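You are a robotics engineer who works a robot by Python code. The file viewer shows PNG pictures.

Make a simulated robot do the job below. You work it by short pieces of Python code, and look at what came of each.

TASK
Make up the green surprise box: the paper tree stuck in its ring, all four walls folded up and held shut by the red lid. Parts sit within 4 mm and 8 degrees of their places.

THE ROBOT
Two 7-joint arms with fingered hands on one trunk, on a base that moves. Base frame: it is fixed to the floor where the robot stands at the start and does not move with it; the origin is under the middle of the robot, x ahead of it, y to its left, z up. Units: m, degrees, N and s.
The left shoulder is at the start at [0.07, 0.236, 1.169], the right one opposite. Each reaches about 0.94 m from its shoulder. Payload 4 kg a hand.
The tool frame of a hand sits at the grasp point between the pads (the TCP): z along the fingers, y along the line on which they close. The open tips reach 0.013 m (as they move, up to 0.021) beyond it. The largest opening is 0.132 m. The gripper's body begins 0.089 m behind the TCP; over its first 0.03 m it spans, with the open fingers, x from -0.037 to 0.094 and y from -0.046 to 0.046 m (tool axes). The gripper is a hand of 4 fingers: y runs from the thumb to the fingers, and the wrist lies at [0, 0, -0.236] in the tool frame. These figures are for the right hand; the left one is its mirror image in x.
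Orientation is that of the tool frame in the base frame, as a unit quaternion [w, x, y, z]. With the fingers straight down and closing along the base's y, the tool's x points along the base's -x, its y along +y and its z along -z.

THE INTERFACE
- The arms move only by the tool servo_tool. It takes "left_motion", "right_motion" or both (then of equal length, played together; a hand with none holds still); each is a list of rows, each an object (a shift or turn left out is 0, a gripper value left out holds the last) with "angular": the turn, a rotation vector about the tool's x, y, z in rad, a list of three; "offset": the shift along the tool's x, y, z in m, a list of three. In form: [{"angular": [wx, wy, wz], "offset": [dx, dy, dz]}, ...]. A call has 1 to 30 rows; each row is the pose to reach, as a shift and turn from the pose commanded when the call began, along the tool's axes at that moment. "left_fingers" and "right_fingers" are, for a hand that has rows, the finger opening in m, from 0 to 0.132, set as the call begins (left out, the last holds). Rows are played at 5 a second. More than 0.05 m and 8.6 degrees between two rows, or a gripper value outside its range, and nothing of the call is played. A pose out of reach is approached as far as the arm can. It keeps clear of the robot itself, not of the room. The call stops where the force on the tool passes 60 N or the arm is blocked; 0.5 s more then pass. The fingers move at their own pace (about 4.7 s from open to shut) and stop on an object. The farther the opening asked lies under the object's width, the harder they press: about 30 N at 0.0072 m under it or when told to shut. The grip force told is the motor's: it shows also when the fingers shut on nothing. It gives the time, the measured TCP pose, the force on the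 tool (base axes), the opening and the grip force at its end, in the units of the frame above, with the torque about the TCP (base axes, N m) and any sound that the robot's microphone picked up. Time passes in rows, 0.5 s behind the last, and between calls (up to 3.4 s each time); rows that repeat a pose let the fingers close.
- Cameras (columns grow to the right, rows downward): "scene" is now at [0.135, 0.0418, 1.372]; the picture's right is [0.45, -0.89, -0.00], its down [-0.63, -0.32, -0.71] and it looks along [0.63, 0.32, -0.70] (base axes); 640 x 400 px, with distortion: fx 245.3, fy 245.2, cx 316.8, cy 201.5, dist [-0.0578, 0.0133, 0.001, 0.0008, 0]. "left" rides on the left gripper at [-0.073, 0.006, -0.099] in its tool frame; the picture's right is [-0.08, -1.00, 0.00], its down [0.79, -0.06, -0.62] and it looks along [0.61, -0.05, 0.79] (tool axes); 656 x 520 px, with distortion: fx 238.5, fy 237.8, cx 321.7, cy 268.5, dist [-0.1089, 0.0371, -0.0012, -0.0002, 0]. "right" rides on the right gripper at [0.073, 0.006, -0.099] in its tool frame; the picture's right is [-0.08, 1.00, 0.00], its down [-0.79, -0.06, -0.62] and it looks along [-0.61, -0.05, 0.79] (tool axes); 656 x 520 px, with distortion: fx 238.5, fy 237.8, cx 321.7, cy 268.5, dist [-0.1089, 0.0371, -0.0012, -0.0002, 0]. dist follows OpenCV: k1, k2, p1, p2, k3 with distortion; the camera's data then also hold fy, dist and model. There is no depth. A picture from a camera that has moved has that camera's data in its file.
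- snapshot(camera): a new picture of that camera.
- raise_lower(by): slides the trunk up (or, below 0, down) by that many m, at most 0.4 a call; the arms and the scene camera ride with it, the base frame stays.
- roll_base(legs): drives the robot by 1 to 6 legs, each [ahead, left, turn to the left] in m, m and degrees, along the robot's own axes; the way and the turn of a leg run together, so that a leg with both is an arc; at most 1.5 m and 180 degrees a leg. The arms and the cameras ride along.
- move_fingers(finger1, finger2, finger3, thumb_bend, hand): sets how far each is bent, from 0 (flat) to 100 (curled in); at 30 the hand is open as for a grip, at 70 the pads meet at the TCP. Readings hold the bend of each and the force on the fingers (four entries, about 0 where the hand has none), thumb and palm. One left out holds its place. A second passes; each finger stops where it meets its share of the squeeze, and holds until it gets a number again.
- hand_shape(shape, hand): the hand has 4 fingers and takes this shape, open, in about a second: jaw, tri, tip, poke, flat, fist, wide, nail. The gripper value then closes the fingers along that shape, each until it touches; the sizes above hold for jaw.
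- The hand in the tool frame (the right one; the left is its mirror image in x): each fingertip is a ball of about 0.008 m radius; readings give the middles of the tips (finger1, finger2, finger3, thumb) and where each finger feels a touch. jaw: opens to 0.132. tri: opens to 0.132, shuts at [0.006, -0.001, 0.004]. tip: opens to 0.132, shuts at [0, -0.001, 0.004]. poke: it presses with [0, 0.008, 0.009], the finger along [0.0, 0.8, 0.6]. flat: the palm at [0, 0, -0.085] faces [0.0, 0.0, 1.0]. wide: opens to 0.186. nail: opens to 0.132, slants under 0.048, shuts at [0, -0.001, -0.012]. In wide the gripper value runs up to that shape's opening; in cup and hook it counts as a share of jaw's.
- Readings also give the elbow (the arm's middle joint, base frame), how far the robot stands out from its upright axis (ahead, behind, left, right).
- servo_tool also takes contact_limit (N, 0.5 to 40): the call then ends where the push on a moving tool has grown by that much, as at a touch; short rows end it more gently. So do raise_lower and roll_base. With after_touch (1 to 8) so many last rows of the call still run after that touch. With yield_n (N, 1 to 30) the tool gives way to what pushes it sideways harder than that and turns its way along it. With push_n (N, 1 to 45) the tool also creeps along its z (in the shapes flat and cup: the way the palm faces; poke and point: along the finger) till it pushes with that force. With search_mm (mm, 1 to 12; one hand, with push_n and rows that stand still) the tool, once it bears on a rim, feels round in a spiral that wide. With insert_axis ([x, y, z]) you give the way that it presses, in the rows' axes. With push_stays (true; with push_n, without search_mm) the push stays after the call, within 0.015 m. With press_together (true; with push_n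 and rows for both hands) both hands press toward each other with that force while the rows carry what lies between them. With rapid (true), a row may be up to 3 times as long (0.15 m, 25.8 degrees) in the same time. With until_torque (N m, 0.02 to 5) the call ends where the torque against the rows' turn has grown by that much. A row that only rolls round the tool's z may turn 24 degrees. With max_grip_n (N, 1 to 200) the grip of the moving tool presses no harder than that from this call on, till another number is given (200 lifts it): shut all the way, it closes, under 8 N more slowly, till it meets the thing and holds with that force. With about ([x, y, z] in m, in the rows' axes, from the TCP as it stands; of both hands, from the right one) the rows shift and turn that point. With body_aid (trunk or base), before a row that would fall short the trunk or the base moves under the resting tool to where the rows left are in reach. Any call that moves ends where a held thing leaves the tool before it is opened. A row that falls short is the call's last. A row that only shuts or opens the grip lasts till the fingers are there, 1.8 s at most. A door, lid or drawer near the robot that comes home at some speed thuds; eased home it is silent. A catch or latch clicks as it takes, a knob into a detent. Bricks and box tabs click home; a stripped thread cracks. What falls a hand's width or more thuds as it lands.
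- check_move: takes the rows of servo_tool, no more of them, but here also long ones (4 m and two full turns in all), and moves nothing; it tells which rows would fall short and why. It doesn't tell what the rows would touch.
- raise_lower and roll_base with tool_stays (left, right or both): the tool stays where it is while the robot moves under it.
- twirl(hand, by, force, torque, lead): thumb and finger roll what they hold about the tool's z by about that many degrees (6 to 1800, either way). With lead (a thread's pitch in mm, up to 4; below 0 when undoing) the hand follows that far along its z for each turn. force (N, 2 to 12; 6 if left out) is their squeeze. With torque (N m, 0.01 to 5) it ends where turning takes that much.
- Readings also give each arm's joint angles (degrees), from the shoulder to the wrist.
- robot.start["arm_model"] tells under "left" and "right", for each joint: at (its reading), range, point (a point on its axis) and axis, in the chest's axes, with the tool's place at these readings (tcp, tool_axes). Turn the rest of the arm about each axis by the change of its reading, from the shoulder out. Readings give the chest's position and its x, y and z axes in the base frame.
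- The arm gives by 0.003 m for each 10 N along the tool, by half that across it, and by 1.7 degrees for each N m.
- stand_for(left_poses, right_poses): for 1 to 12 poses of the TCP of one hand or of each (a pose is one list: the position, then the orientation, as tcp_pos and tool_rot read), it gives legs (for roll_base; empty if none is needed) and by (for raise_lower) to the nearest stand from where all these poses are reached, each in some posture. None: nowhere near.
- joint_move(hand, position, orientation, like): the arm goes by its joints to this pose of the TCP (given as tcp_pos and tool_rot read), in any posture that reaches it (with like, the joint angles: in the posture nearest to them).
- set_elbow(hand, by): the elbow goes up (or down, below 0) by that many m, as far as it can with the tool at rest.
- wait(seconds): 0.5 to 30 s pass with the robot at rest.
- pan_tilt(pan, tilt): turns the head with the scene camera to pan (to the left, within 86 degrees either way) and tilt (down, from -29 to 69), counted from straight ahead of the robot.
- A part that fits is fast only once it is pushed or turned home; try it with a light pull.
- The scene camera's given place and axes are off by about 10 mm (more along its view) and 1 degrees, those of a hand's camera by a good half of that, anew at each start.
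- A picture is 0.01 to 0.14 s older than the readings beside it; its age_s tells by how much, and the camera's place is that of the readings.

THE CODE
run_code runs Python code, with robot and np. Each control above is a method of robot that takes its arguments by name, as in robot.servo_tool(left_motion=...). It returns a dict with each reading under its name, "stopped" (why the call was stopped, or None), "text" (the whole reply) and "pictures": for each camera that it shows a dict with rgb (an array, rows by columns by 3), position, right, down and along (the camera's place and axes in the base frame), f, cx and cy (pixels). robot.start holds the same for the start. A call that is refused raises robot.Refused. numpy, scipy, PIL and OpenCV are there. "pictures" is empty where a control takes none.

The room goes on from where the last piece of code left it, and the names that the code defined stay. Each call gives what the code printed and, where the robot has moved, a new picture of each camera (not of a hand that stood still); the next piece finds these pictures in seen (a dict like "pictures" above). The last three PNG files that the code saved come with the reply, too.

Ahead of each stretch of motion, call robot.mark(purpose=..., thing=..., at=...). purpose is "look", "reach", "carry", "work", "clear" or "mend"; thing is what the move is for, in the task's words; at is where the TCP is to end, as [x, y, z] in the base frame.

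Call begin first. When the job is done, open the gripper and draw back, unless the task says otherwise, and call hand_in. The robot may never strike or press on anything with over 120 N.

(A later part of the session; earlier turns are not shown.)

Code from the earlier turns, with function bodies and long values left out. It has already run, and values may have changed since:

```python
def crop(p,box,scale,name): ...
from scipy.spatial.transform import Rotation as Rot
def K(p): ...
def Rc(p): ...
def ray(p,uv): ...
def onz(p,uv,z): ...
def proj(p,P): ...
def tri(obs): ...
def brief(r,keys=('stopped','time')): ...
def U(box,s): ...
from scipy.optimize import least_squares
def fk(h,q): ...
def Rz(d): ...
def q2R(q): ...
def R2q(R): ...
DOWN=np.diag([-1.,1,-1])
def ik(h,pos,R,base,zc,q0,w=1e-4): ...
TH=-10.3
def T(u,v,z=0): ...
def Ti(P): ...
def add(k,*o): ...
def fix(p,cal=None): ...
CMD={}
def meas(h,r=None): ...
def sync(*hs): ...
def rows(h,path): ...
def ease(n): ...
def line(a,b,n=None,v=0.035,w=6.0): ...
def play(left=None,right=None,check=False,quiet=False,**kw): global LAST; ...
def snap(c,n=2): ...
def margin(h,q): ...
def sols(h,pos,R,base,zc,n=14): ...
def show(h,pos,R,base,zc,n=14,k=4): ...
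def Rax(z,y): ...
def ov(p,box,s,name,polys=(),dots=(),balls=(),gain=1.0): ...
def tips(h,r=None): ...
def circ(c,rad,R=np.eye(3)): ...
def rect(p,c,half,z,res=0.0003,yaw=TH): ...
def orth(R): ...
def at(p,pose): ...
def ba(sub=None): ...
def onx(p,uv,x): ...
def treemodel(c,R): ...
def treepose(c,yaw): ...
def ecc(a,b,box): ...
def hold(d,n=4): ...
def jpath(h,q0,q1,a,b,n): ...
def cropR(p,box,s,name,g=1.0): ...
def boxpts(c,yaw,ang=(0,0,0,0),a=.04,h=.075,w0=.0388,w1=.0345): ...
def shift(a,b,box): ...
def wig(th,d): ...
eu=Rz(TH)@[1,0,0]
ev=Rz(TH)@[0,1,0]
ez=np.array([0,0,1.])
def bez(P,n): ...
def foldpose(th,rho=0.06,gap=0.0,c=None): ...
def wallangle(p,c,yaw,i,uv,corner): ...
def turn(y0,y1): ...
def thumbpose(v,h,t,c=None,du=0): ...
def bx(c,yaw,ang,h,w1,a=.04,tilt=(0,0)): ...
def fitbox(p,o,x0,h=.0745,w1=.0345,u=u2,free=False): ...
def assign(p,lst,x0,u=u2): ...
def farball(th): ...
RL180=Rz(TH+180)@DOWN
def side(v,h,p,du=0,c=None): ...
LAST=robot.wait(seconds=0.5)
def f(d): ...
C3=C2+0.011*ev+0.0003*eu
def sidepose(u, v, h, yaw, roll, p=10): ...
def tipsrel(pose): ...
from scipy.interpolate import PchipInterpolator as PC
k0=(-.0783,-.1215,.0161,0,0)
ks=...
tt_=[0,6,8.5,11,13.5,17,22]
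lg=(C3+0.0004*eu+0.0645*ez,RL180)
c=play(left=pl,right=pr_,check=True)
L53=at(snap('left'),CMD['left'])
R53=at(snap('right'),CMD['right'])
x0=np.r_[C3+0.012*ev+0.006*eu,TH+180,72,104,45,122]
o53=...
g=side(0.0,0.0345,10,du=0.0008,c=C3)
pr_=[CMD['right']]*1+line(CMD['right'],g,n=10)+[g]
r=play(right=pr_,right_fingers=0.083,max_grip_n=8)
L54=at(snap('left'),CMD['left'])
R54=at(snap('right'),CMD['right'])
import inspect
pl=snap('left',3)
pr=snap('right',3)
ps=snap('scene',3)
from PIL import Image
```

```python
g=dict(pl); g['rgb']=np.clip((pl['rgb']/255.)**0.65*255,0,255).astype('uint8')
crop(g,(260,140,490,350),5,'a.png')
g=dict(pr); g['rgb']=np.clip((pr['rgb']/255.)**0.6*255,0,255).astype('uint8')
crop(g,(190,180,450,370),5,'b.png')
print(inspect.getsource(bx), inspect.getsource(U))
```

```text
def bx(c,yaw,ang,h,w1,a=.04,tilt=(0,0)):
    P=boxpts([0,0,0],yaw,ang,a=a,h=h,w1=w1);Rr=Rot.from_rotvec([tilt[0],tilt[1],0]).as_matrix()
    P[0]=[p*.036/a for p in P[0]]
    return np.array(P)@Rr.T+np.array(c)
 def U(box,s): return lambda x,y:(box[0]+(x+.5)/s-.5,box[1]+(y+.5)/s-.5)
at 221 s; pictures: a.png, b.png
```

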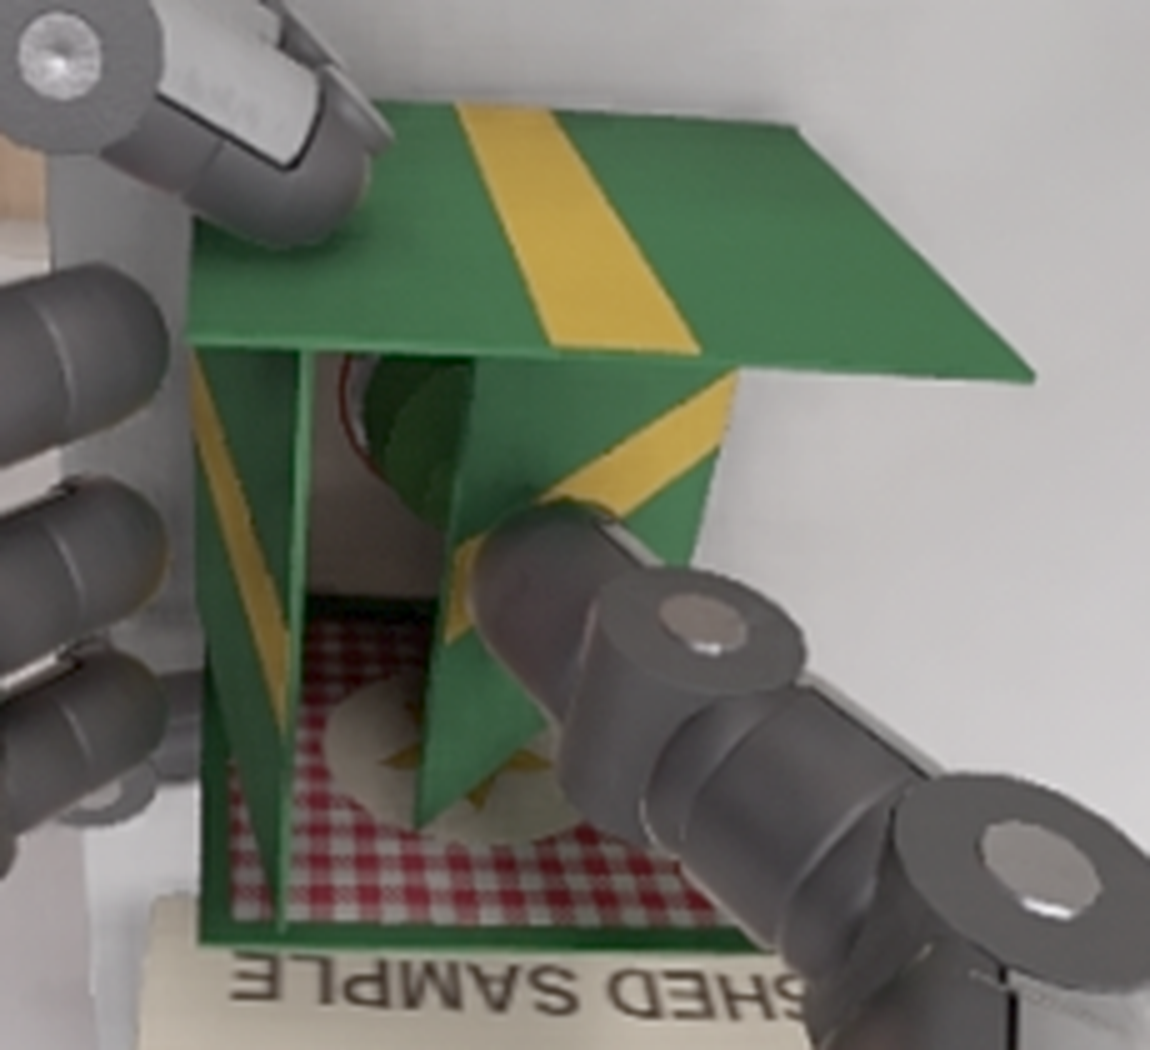

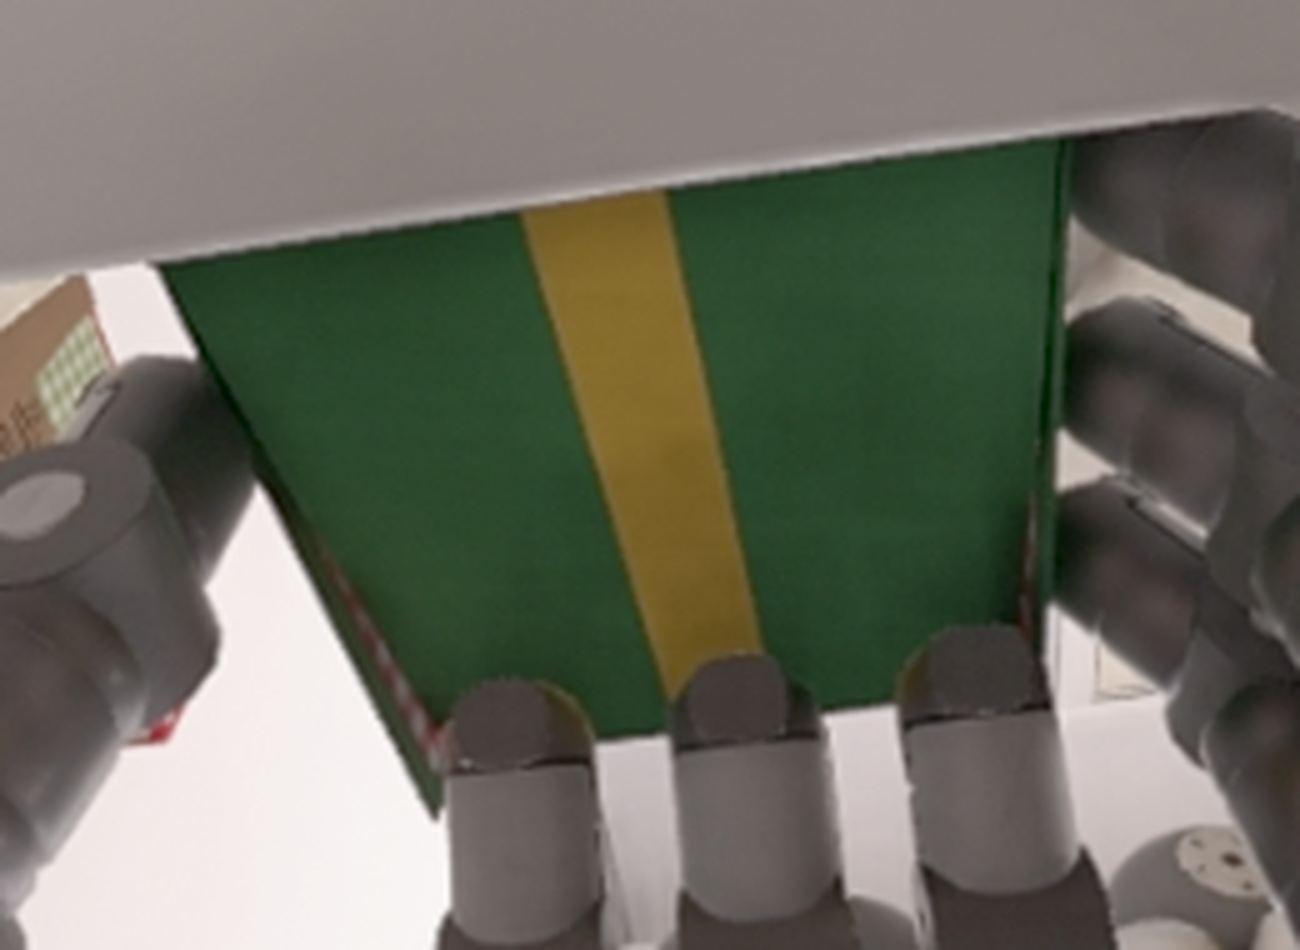

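```python
ua=U((260,140),5); ub=U((190,180),5)
x0=np.r_[C3+0.0045*eu+0.016*ev,TH+181,90,104,90,123]
o=assign(pl,[(1,(190,340)),(1,(1033,378)),(1,(797,128)),(2,(281,932)),(4,(418,828)),(3,(200,947))],x0,u=ua)
print(o)
o2=assign(pr,[(3,(437,820))],x0,u=ub);print(o2)
def f(x):
    P=bx(x[:3],x[3],x[4:8],.074,.035,tilt=x[8:10])
    return np.r_[np.concatenate([proj(fix(pl),P[k])-ua(*v) for k,v in o.items()]),np.concatenate([proj(fix(pr),P[k])-ub(*v) for k,v in o2.items()])*.5,(x[2]-.8005)*1000,x[8:10]*50]
s=least_squares(f,np.r_[x0,0,0],x_scale=[.001]*3+[1]*5+[.01]*2);x=s.x
print('dc from C3',((x[:3]-C3)@Rz(TH)*1000).round(1),'yaw',x[3]-TH,'ang',x[4:8].round(1),np.degrees(x[8:]),s.fun.round(1))
P=bx(x[:3],x[3],x[4:8],.074,.035,tilt=x[8:10])
def tips(h,r=None):
    r=r or LAST
    return np.array(r[h+'_tcp_pos'])+np.array(r[h+'_fingertips'])@q2R(r[h+'_tool_rot']).T
tl=tips('left');tr=tips('right')
print('left tips rel box',((tl-x[:3])@Rz(TH)*1000).round(1));print('right tips rel box',((tr-x[:3])@Rz(TH)*1000).round(1))
ov(pl,(260,140,490,350),5,'a.png',polys=P[1:],balls=[(t,.008) for t in np.r_[tl,tr]],gain=1.4)
ov(pr,(190,180,450,370),5,'b.png',polys=P[1:],balls=[(t,.008) for t in np.r_[tl,tr]],gain=1.6)
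XB=x.copy()
```

```text
{(1, 1): (190, 340), (1, 2): (1033, 378), (1, 3): (797, 128), (2, 1): (281, 932), (4, 2): (418, 828), (3, 2): (200, 947)}
{(3, 2): (437, 820)}
dc from C3 [ 7.  22.2  2.9] yaw 181.88521009375935 ang [ 94.5 100.9  93.3 131.5] [-1.1728 -2.871 ] [-0.2 -0.1  0.7  0.4 -0.9 -0.3 -0.  -0.3 -0.   0.1  0.  -1.2 -2.2 -1.1  2.6 -1.  -2.5]
left tips rel box [[-30.  -47.1  57.4]
 [ -6.9 -46.3  56.9]
 [ 16.8 -47.4  57.8]
 [ -6.6   2.3  58.5]]
right tips rel box [[-47.1 -35.4   8.4]
 [-47.2 -30.2  30.4]
 [-44.8 -27.6  53.2]
 [ 49.3 -31.4  24.3]]
at 221 s; pictures: a.png, b.png
```

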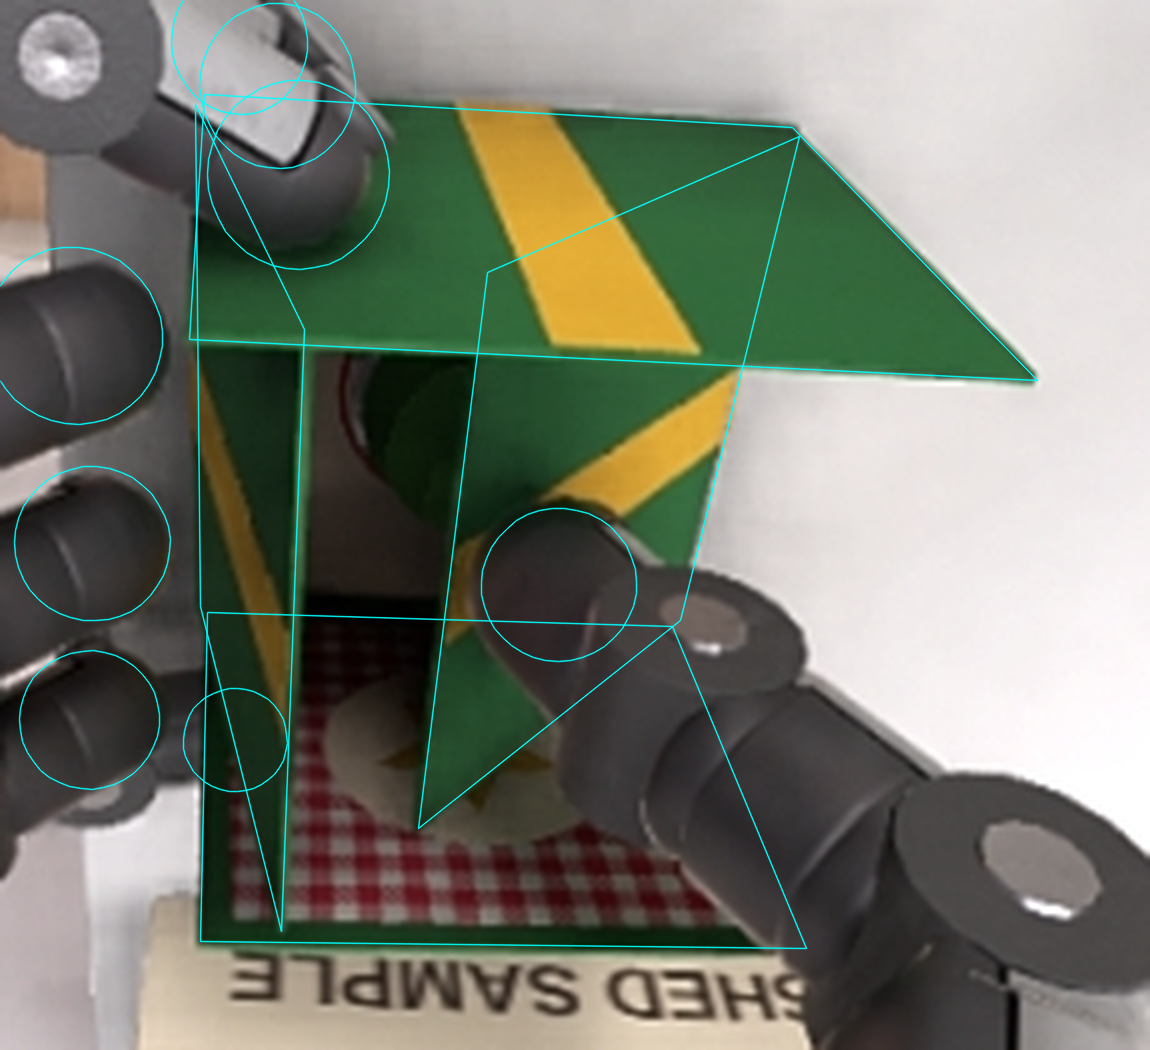

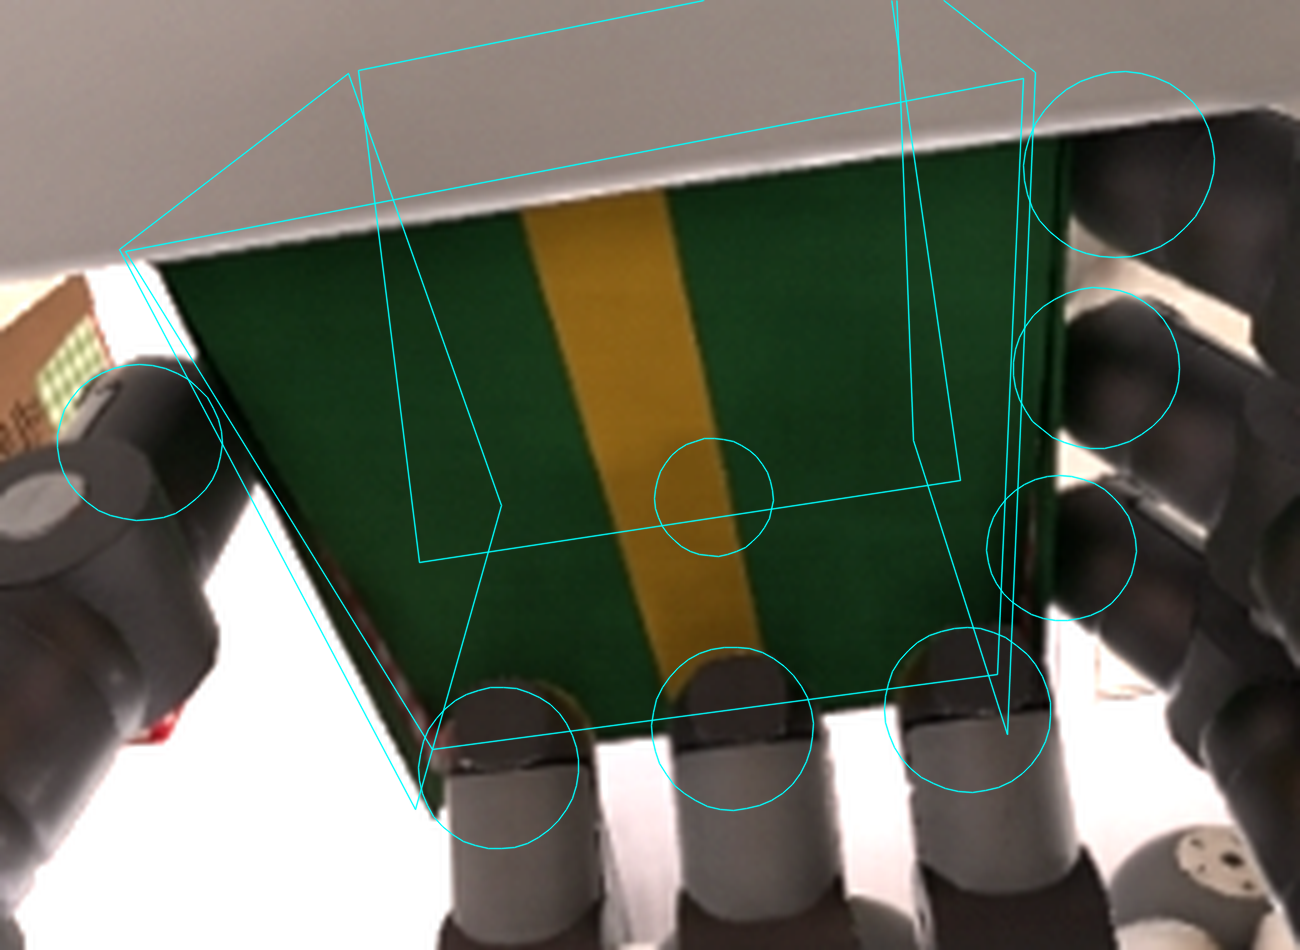

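```python
piv=XB[:3]-0.04*eu+0.04*ev; piv[2]=0.8002
Rr=Rot.from_rotvec(np.radians(3.1)*ev+np.radians(0.6)*eu).as_matrix()
p0,R0=CMD['right']; gr=(piv+Rr@(p0-piv),Rr@R0)
pl0,Rl0=CMD['left']; gl=(pl0+0.0065*eu+0.021*ev,Rl0)
robot.mark(purpose='work',thing='walls of the green surprise box',at=[float(v) for v in gr[0]])
pr_=line(CMD['right'],gr,5)+[gr]*4
pl_=line(CMD['left'],gl,9)
r=play(left=pl_,right=pr_,right_fingers=0.068,left_fingers=0.074,max_grip_n=4)
print(r['right_fingertips'],r['left_fingertips'],r.get('right_touch'))
pl=snap('left',3); pr=snap('right',3)
def gam(p,g=0.65):
    q=dict(p); q['rgb']=np.clip((p['rgb']/255.)**g*255,0,255).astype('uint8'); return q
crop(gam(pl),(230,130,460,340),5,'a.png')
crop(gam(pr,.6),(190,180,450,370),5,'b.png')
```

```text
{'stopped': None, 'time': 223.1}
left [0.6879, -0.0228, 0.8647] [0.001, 0.996, -0.088, 0.0] F [-0.3, 0.1, 0.1] open 0.0722 grip 0.0 ff [0.0, 0.0, 0.0, 0.0, 0.0, 0.1]
right [0.6785, -0.059, 0.8267] [0.463, -0.462, 0.607, 0.451] F [0.0, -0.8, -0.7] open 0.0739 grip 3.6 ff [1.5, 1.0, 1.8, 0.0, 4.3, 0.2]
base [0.3471, -0.3613, 0.4] chest [0.3497, -0.3579, 1.1883] head [26.9, 44.6] out [0.403, 0.288, 0.639, 0.343]
[[0.0219, 0.0411, 0.0046], [0.0004, 0.0437, 0.006], [-0.0237, 0.0429, 0.0061], [-0.0001, -0.05, 0.0042]] [[-0.0226, 0.0445, 0.0053], [-0.0001, 0.0449, 0.0058], [0.0225, 0.045, 0.0045], [0.0005, -0.0461, 0.0031]] [[0.0237, 0.0351, 0.006], [-0.0008, 0.0363, 0.0055], [-0.0231, 0.0369, 0.0061], [0.0004, -0.0423, 0.0044]]
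at 223 s; pictures: scene, right, left, a.png, b.png
```

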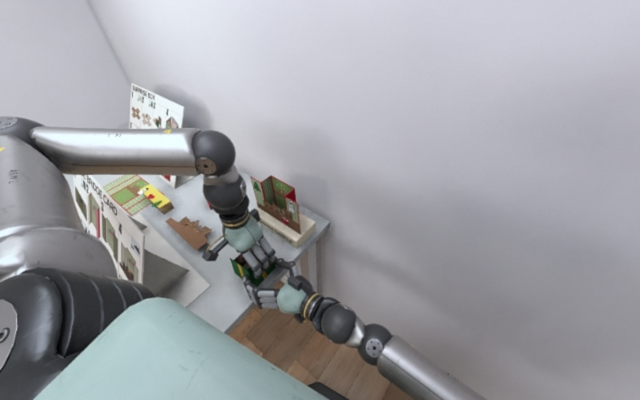

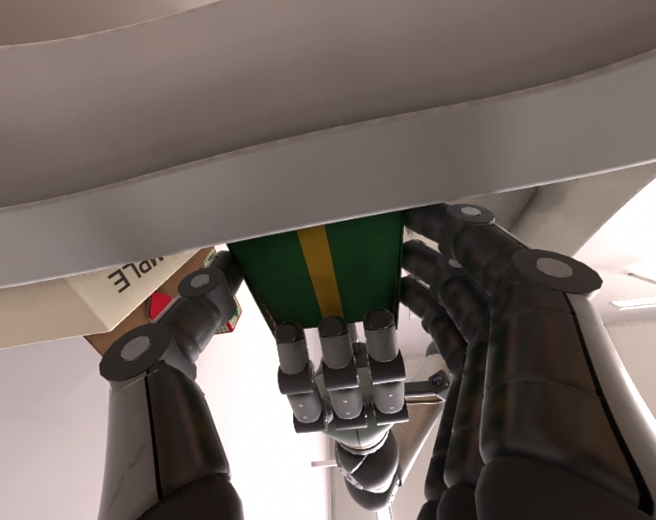

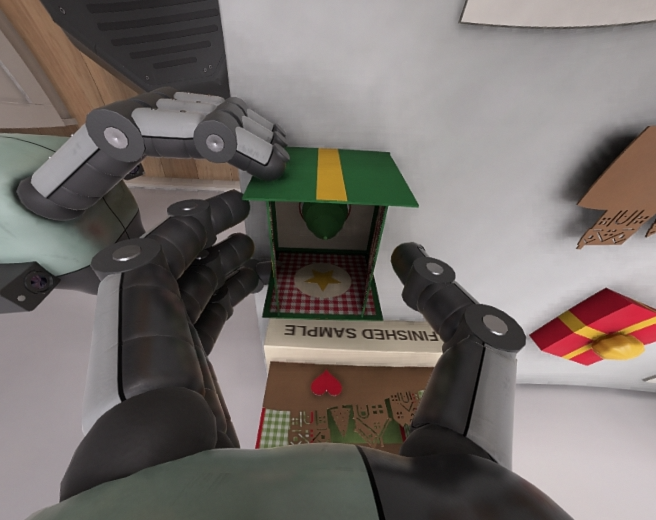

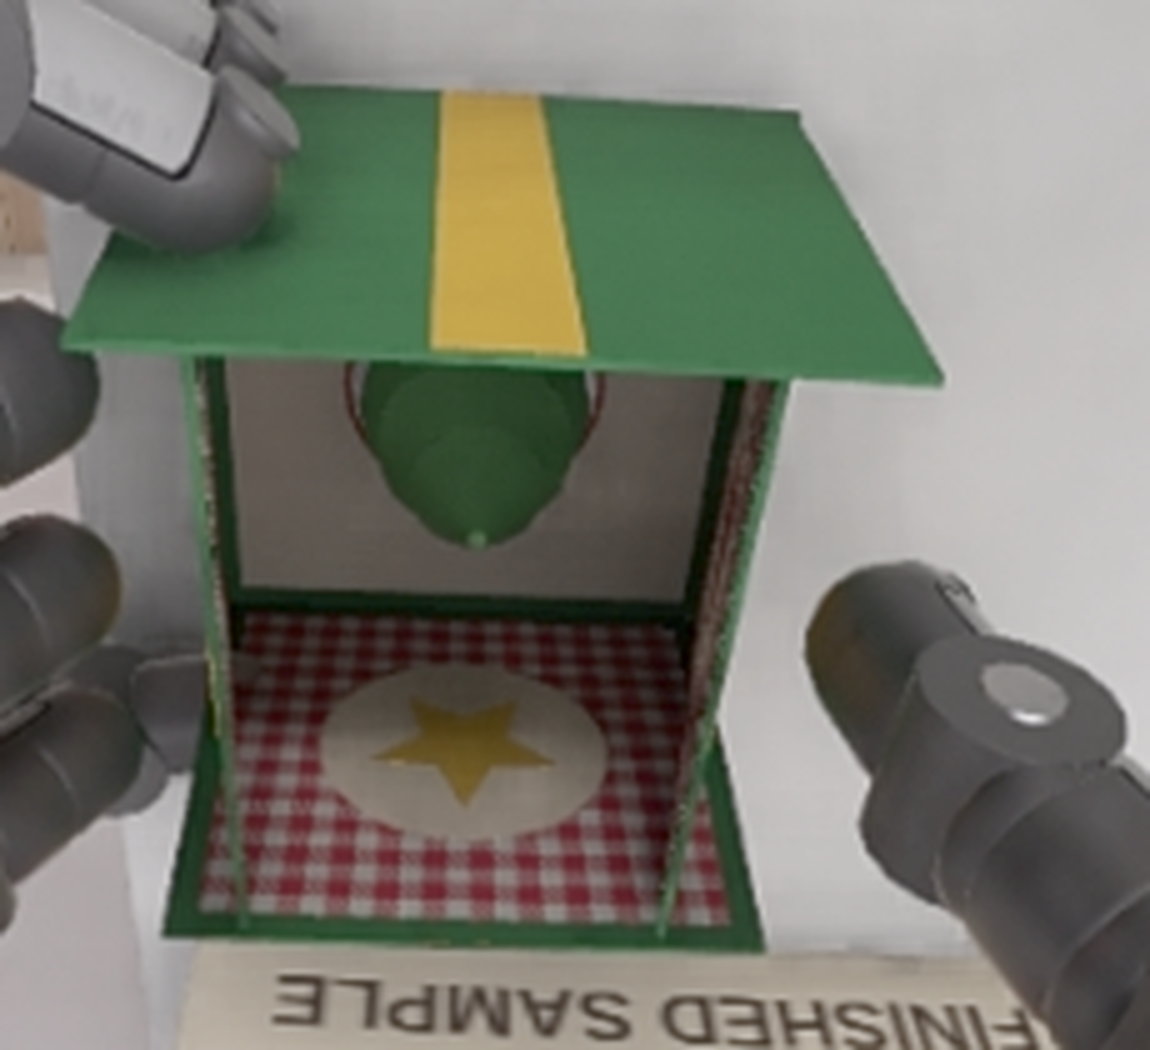

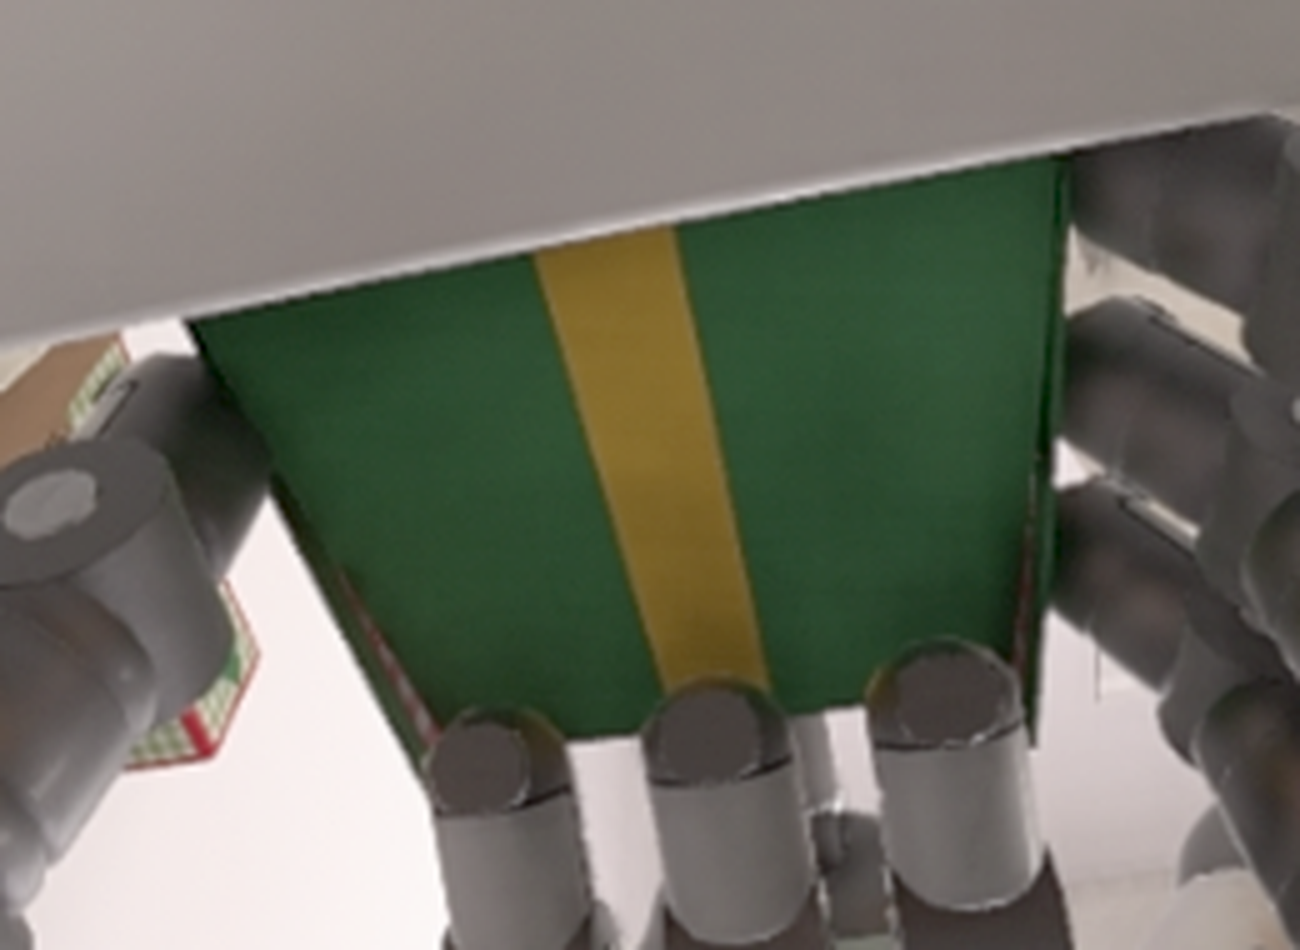

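```python
plA=pl
LAST=robot.wait(seconds=3); brief(LAST)
plB=snap('left',4)
crop(gam(plB),(230,130,460,340),5,'a.png')
crop(plB,(516,270,656,380),8,'b.png')
ua=U((230,130),5)
x0=np.r_[C3+0.007*eu+0.022*ev,TH+182,93.6,101,93.6,101]
o=assign(plA,[(1,(63,345)),(1,(943,382)),(1,(800,115)),(2,(246,925)),(4,(662,935)),(3,(163,937)),(3,(764,953)),(0,(243,586)),(0,(682,598))],x0,u=ua)
print(o)
def fitb(p,o,u,x0,wt=5):
    def f(x):
        P=bx(x[:3],x[3],x[4:8],.074,.035,tilt=x[8:10])
        return np.r_[np.concatenate([proj(fix(p),P[k])-u(*v) for k,v in o.items()]),x[8:10]*wt,(x[4]-x[6])*.5]
    s=least_squares(f,np.r_[x0,0,0],x_scale=[.001]*3+[1]*5+[.01]*2);x=s.x
    print('dc from C3',((x[:3]-C3)@Rz(TH)*1000).round(1),'yaw',(x[3]-TH).round(1),'ang',x[4:8].round(1),'tilt',np.degrees(x[8:]).round(1),np.abs(s.fun).max().round(1));return x
XB=fitb(plA,o,ua,x0)
XB2=fitb(at(plA,CMD['left']),o,ua,x0)
```

```text
{'stopped': None, 'time': 226.1}
left [0.688, -0.0227, 0.8647] [0.001, 0.996, -0.088, 0.0] F [-0.2, 0.8, 0.0] open 0.0722 grip 0.0 ff [0.0, 0.1, 0.0, 0.1, 0.0, 0.0]
right [0.6785, -0.0589, 0.8267] [0.463, -0.462, 0.607, 0.451] F [0.0, -0.6, -1.0] open 0.0739 grip 4.2 ff [1.5, 1.0, 1.8, 0.0, 4.3, 0.0]
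base [0.3471, -0.3613, 0.4] chest [0.3496, -0.3579, 1.1883] head [26.9, 44.6] out [0.403, 0.288, 0.639, 0.343]
{(1, 1): (63, 345), (1, 2): (943, 382), (1, 3): (800, 115), (2, 1): (246, 925), (4, 2): (662, 935), (3, 2): (163, 937), (3, 1): (764, 953), (0, 3): (243, 586), (0, 2): (682, 598)}
dc from C3 [ 8.5 22.1  0.4] yaw 181.7 ang [ 93.5 101.3  93.3 103.3] tilt [-0.2  1. ] 1.0
dc from C3 [ 6.9 22.3  0.3] yaw 181.4 ang [ 93.5 101.3  93.3 103.3] tilt [-0.1  1. ] 1.0
at 226 s; pictures: scene, a.png, b.png
```

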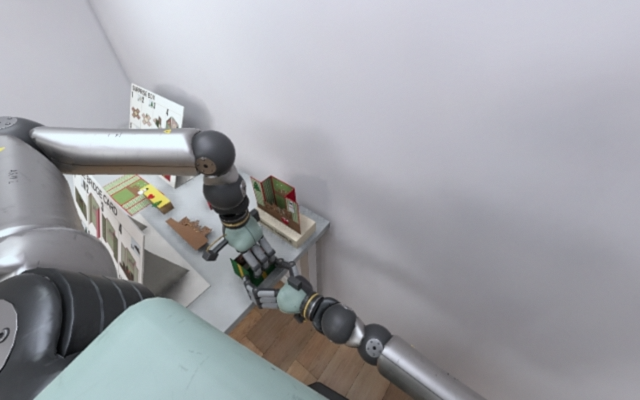

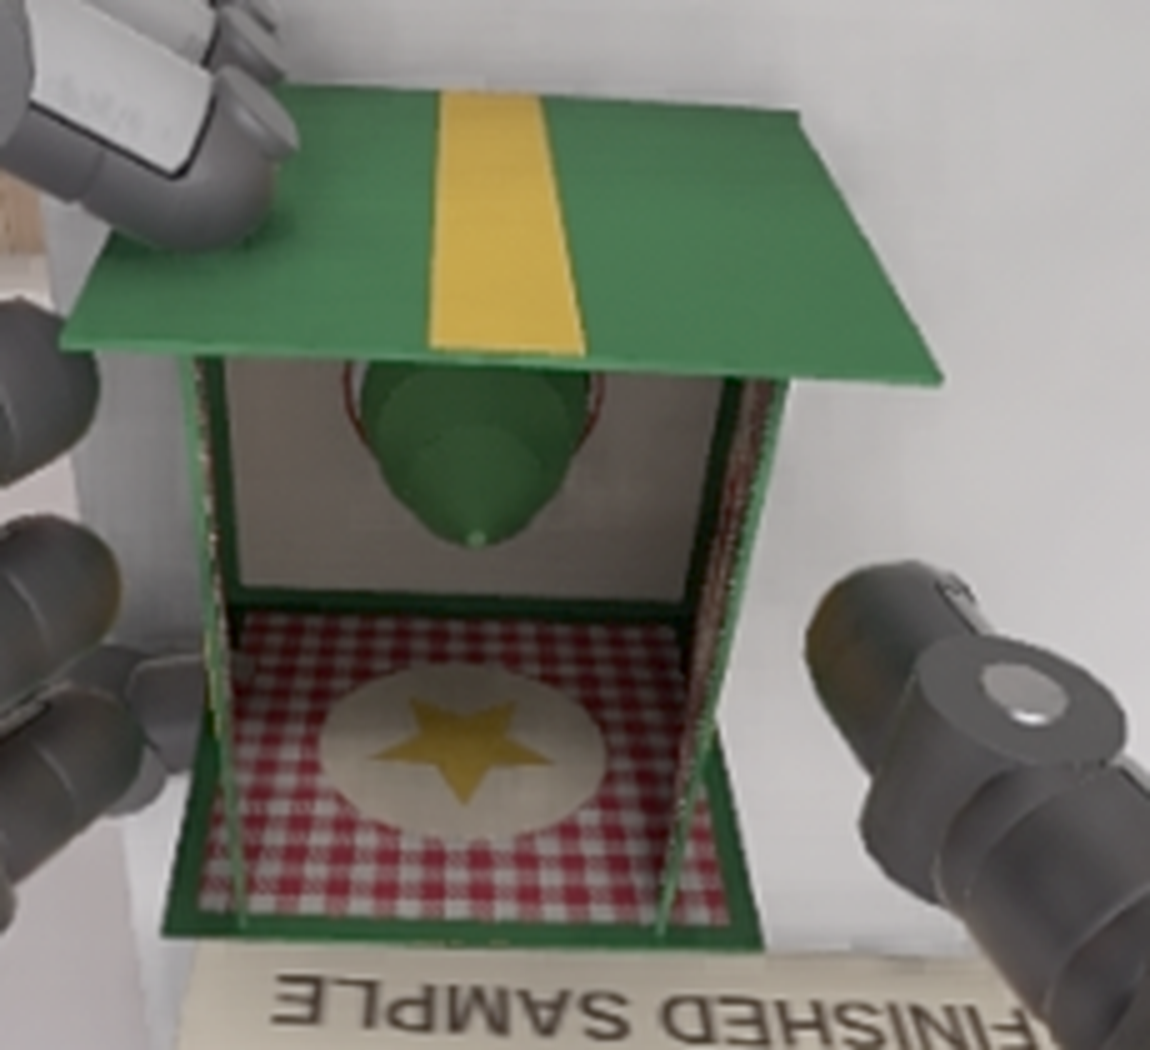

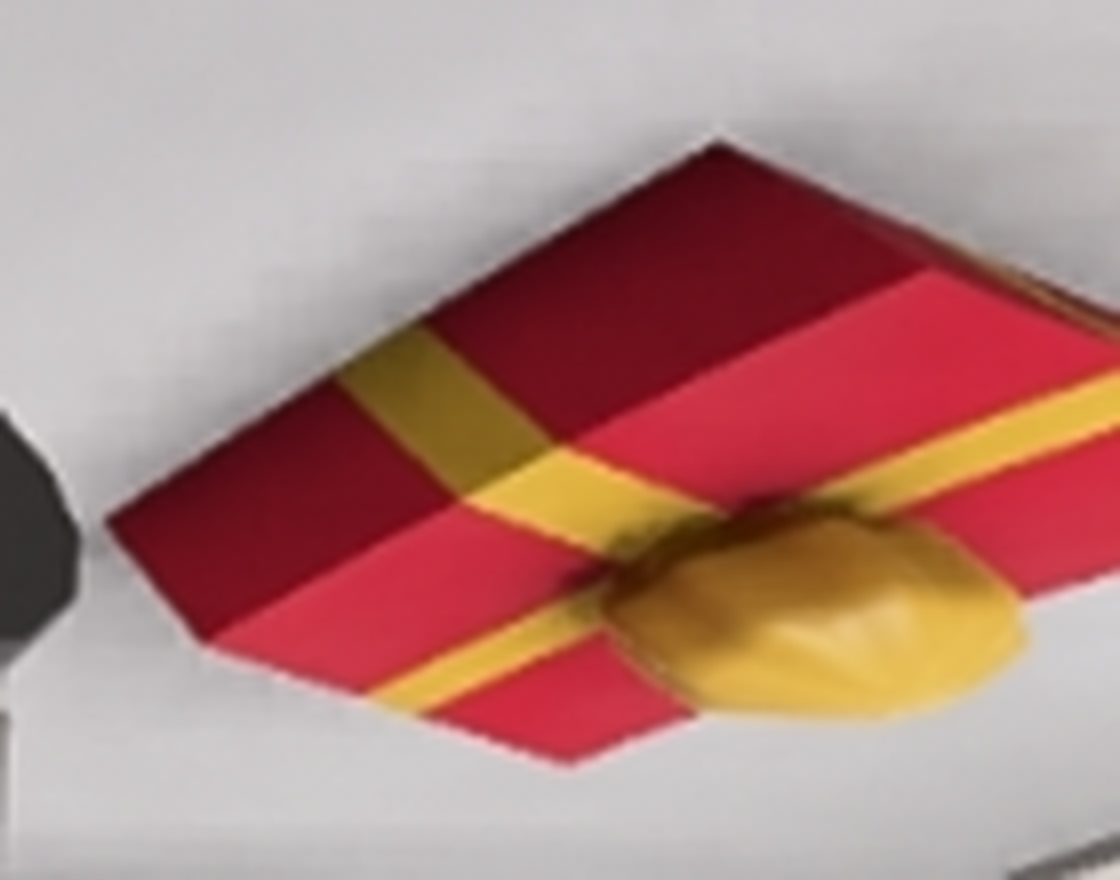

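```python
ul=U((516,270),8)
def lidpts(c,yaw,a0,a1,h,R=None):
    R=Rz(yaw) if R is None else R
    S=((-1,-1),(1,-1),(1,1),(-1,1))
    return np.array([[np.array(c)+R@np.array([sx*a,sy*a,z]) for sx,sy in S] for a,z in ((a0,0),(a1,h))])
ol={(0,0):(720,138),(0,1):(104,522),(1,0):(932,266),(1,1):(203,645),(1,2):(570,768)}
for p in (plB,at(plB,CMD['left'])):
    def f(x):
        P=lidpts([x[0],x[1],.8],x[2],x[3],x[4],x[5])
        return np.concatenate([proj(fix(p),P[k])-ul(*v) for k,v in ol.items()])
    s=least_squares(f,[.865,.272,-29,.043,.043,.022],x_scale=[.001,.001,1,.001,.001,.001]);print(s.x.round(4),s.fun.round(1),Ti([s.x[0],s.x[1],.8]))
XL=s.x.copy()
OBSL=[(p,ol,ul)]
for j in robot.start['arm_model']['left'].get('joints',[]): print(j)
print(LAST['left_joint angles'],LAST['left_elbow'])
```

```text
[  0.857    0.2665 -29.5275   0.0427   0.0428   0.0215] [ 0.1  0.1 -0.1 -0.2 -0.   0.1 -0.1 -0.   0.1 -0. ] [0.4231 0.3619 0.8   ]
[  0.8572   0.2662 -29.8925   0.0427   0.0428   0.0215] [ 0.1  0.1 -0.1 -0.2 -0.   0.  -0.1  0.   0.1 -0. ] [0.4233 0.3617 0.8   ]
[111.8, 75.4, -116.3, 138.5, -82.6, -0.4, 51.5] [0.5264, 0.208, 1.2173]
at 226 s; pictures: none, as the robot has not moved
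```

```python
LC=np.array([0.8571,0.2663,0.8]);LY=-29.7
RP=Rz(LY+180)@DOWN
p0,R0=CMD['left']
hov=LC+0.06*ez
pts=bez([p0,p0+0.075*ez,p0+0.085*ez,T(0.34,0.27,0.95),hov+0.06*ez,hov],22)
ss=np.clip((np.arange(1,23)-6)/14,0,1); ss=3*ss**2-2*ss**3
pathL=[(p,Rz(TH+180+(LY-TH)*s)@DOWN) for p,s in zip(pts,ss)]
print([tuple((Ti(p)*1000).round()) for p in pts])
print(max(np.linalg.norm(np.diff(np.array([p0]+pts),axis=0),axis=1)))
play(left=pathL+[(LC+0.0165*ez,RP)],check=True)
base=LAST['robot x, y, heading'];zc=LAST['chest position'][2]
q=LAST['left_joint angles']
for p,R in pathL[::3]+[(LC+0.0165*ez,RP)]:
    q,e,P=ik('left',p,R,base,zc,q)
    A=np.array([T(0.167,v,1.064) for v in np.linspace(.114,.535,40)])
    S=np.concatenate([np.linspace(P[1],P[3],20),np.linspace(P[3],P[5],20)])
    d=np.linalg.norm(A[:,None]-S[None],axis=2).min()
    print(q.round(0),round(e,4),'sh',Ti(P[1]).round(2),'elbow',Ti(P[3]).round(3),'d board',round(d,3))
```

```text
[(np.float64(308.0), np.float64(47.0), np.float64(872.0)), (np.float64(308.0), np.float64(47.0), np.float64(881.0)), (np.float64(309.0), np.float64(48.0), np.float64(891.0)), (np.float64(309.0), np.float64(50.0), np.float64(901.0)), (np.float64(310.0), np.float64(55.0), np.float64(911.0)), (np.float64(311.0), np.float64(63.0), np.float64(920.0)), (np.float64(314.0), np.float64(76.0), np.float64(927.0)), (np.float64(318.0), np.float64(94.0), np.float64(933.0)), (np.float64(323.0), np.float64(117.0), np.float64(937.0)), (np.float64(331.0), np.float64(145.0), np.float64(938.0)), (np.float64(340.0), np.float64(176.0), np.float64(938.0)), (np.float64(350.0), np.float64(208.0), np.float64(936.0)), (np.float64(362.0), np.float64(241.0), np.float64(932.0)), (np.float64(374.0), np.float64(271.0), np.float64(926.0)), (np.float64(386.0), np.float64(298.0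), np.float64(919.0)), (np.float64(397.0), np.float64(320.0), np.float64(911.0)), (np.float64(406.0), np.float64(336.0), np.float64(901.0)), (np.float64(413.0), np.float64(348.0), np.float64(892.0)), (np.float64(418.0), np.float64(356.0), np.float64(882.0)), (np.float64(422.0), np.float64(360.0), np.float64(873.0)), (np.float64(423.0), np.float64(361.0), np.float64(866.0)), (np.float64(423.0), np.float64(362.0), np.float64(860.0))]
0.03459273437896813
check: left hand would fall short: row 9, 10, 11, 12, 13, 14, 15, 16 (row 9: joint 3, 5 at its end (1 is at the shoulder); short by 0.019 m and 1.0 degrees; another posture of the arm reaches the last pose; with body_aid the robot looks for a place from which the rows are in reach)
left fingertips at the last pose, as now bent (base frame): [[0.814, 0.239, 0.811], [0.834, 0.228, 0.811], [0.854, 0.217, 0.811], [0.879, 0.307, 0.813]]
[ 113.   75. -116.  138.  -83.    1.   50.] 0.0 sh [ 0.06 -0.1   1.19] elbow [0.106 0.241 1.221] d board 0.108
[ 127.   74. -126.  139.  -83.    6.   51.] 0.0 sh [ 0.06 -0.1   1.19] elbow [0.099 0.238 1.246] d board 0.131
[ 144.   74. -140.  135.  -83.   11.   45.] 0.0 sh [ 0.06 -0.1   1.19] elbow [0.08  0.236 1.268] d board 0.151
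[ 147.   73. -146.  122.  -83.   12.   27.] 0.016 sh [ 0.06 -0.1   1.19] elbow [0.08  0.235 1.274] d board 0.163
[ 142.   73. -146.  100.  -83.   12.    0.] 0.0096 sh [ 0.06 -0.1   1.19] elbow [0.086 0.236 1.266] d board 0.162
[ 132.   66. -146.   79.  -77.   18.  -19.] 0.0 sh [ 0.06 -0.1   1.19] elbow [0.129 0.228 1.273] d board 0.173
[ 121.   60. -146.   66.  -70.   25.  -27.] 0.0 sh [ 0.06 -0.1   1.19] elbow [0.172 0.217 1.264] d board 0.175
[ 117.   59. -146.   63.  -66.   26.  -27.] 0.0 sh [ 0.06 -0.1   1.19] elbow [0.184 0.215 1.253] d board 0.168
[ 111.   59. -146.   62.  -60.   26.  -25.] 0.0 sh [ 0.06 -0.1   1.19] elbow [0.193 0.215 1.234] d board 0.15
at 226 s; pictures: scene
```

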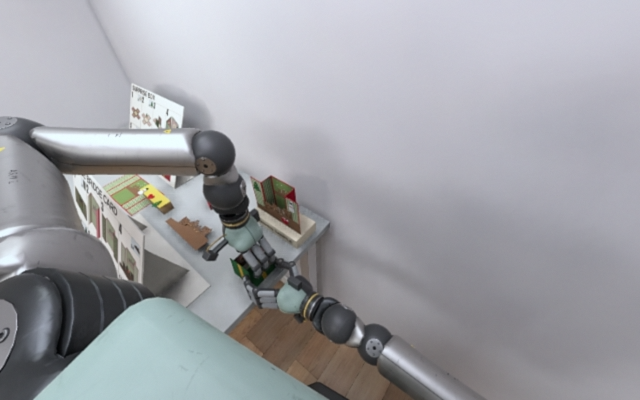

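```python
def spl(W,n,wts=None):
    W=np.array(W);d=np.linalg.norm(np.diff(W,axis=0),axis=1)
    if wts is not None:d=d*np.array(wts)
    s=np.r_[0,np.cumsum(d)];s/=s[-1]
    return list(PC(s,W)(ease(n)))
u0,v0,_=Ti(p0)
pts=spl([p0,p0+0.028*ez+0.001*ev,T(u0+.002,v0+0.025,0.905),T(0.34,0.165,0.903),T(0.402,0.31,0.885),hov],20,wts=[2.2,1.8,1,1,1.2])
ss=np.clip((np.arange(1,21)-7)/12,0,1); ss=3*ss**2-2*ss**3
pathL=[(p,Rz(TH+180+(LY-TH)*s)@DOWN) for p,s in zip(pts,ss)]
print([[int(v) for v in (Ti(p)*1000).round()] for p in pts])
print(max(np.linalg.norm(np.diff(np.array([p0]+pts),axis=0),axis=1)))
play(left=pathL+[(LC+0.0165*ez,RP)],check=True)
q=LAST['left_joint angles']
for p,R in pathL[::2]+[(LC+0.0165*ez,RP)]:
    q,e,P=ik('left',p,R,base,zc,q)
    S=np.concatenate([np.linspace(P[1],P[3],20),np.linspace(P[3],P[5],20)])
    d=np.linalg.norm(A[:,None]-S[None],axis=2).min()
    print(q.round(0),round(e,4),'elbow',Ti(P[3]).round(3),'d board',round(d,3))
```

```text
[[308, 47, 870], [308, 47, 877], [308, 48, 885], [308, 48, 892], [309, 55, 900], [310, 71, 905], [314, 91, 905], [323, 118, 904], [334, 148, 904], [344, 177, 903], [356, 204, 901], [367, 232, 898], [379, 258, 895], [390, 281, 891], [399, 302, 887], [406, 320, 882], [412, 335, 876], [417, 346, 870], [421, 355, 864], [423, 362, 860]]
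0.03206127777269684
check: every row is in reach
left fingertips at the last pose, as now bent (base frame): [[0.814, 0.239, 0.811], [0.834, 0.228, 0.811], [0.854, 0.217, 0.811], [0.879, 0.307, 0.813]]
[ 112.   75. -116.  138.  -83.    0.   50.] 0.0 elbow [0.106 0.241 1.22 ] d board 0.106
[ 120.   75. -121.  138.  -83.    3.   51.] 0.0 elbow [0.104 0.24  1.233] d board 0.118
[ 128.   75. -127.  138.  -83.    6.   50.] 0.0 elbow [0.096 0.239 1.245] d board 0.129
[ 140.   77. -139.  133.  -83.    7.   41.] 0.0 elbow [0.076 0.24  1.249] d board 0.131
[ 144.   78. -146.  122.  -83.    7.   27.] 0.0 elbow [0.068 0.241 1.248] d board 0.133
[ 140.   77. -144.  109.  -82.    8.   12.] 0.0 elbow [0.076 0.24  1.248] d board 0.138
[ 136.   72. -145.   96.  -78.   12.   -2.] 0.0 elbow [0.1   0.236 1.26 ] d board 0.15
[ 129.   67. -144.   83.  -74.   16.  -14.] 0.0 elbow [0.129 0.23  1.263] d board 0.159
[ 123.   63. -145.   73.  -71.   21.  -23.] 0.0 elbow [0.156 0.223 1.262] d board 0.165
[ 118.   60. -145.   65.  -68.   25.  -27.] 0.0 elbow [0.177 0.218 1.255] d board 0.167
[ 110.   59. -145.   62.  -61.   26.  -25.] 0.0 elbow [0.192 0.215 1.233] d board 0.149
at 226 s; pictures: scene
```

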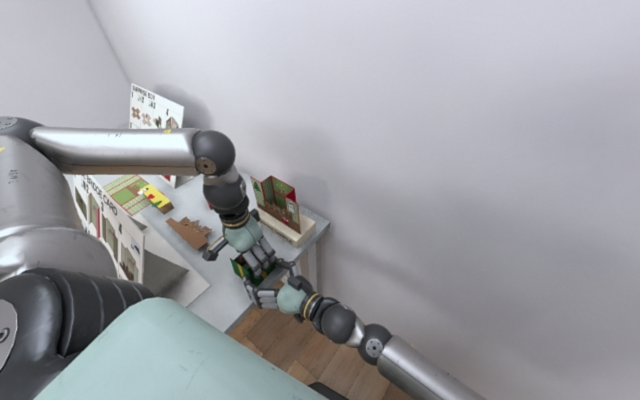

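```python
robot.mark(purpose='reach',thing='red lid',at=[float(v) for v in LC+0.0165*ez])
r=play(left=pathL,left_fingers=0.106)
print(r['left_fingertips'],r['left_joint angles'],Ti(r['left_elbow']))
pl=snap('left',3); pr=snap('right',3); ps=snap('scene',3)
P=lidpts(LC,LY,.0427,.0427,.0215)
ov(pl,(180,110,480,380),4,'a.png',polys=list(P),balls=[(t,.008) for t in tips('left')])
crop(ps,(190,160,330,330),6,'b.png')
```

```text
{'stopped': None, 'time': 230.4}
left [0.8561, 0.2677, 0.8593] [0.0, 0.968, -0.253, 0.0] F [0.8, 0.7, 1.2] open 0.1045 grip 0.1 ff [0.1, 0.0, 0.1, 0.0, 0.0, 0.0]
right [0.6786, -0.0589, 0.8266] [0.463, -0.462, 0.607, 0.45] F [-0.1, 0.1, -0.3] open 0.0739 grip 3.8 ff [1.5, 1.0, 1.9, 0.0, 4.2, 0.0]
base [0.3471, -0.3613, 0.4] chest [0.3502, -0.3567, 1.1895] head [26.9, 44.6] out [0.561, 0.288, 0.699, 0.343]
[[-0.0237, 0.0619, 0.0065], [0.0002, 0.0611, 0.0048], [0.0233, 0.0609, 0.0057], [0.0, -0.0614, 0.005]] [112.2, 63.4, -132.7, 62.9, -73.8, 18.9, -30.9] [0.1726 0.2261 1.2377]
at 230 s; pictures: scene, left, a.png, b.png
```

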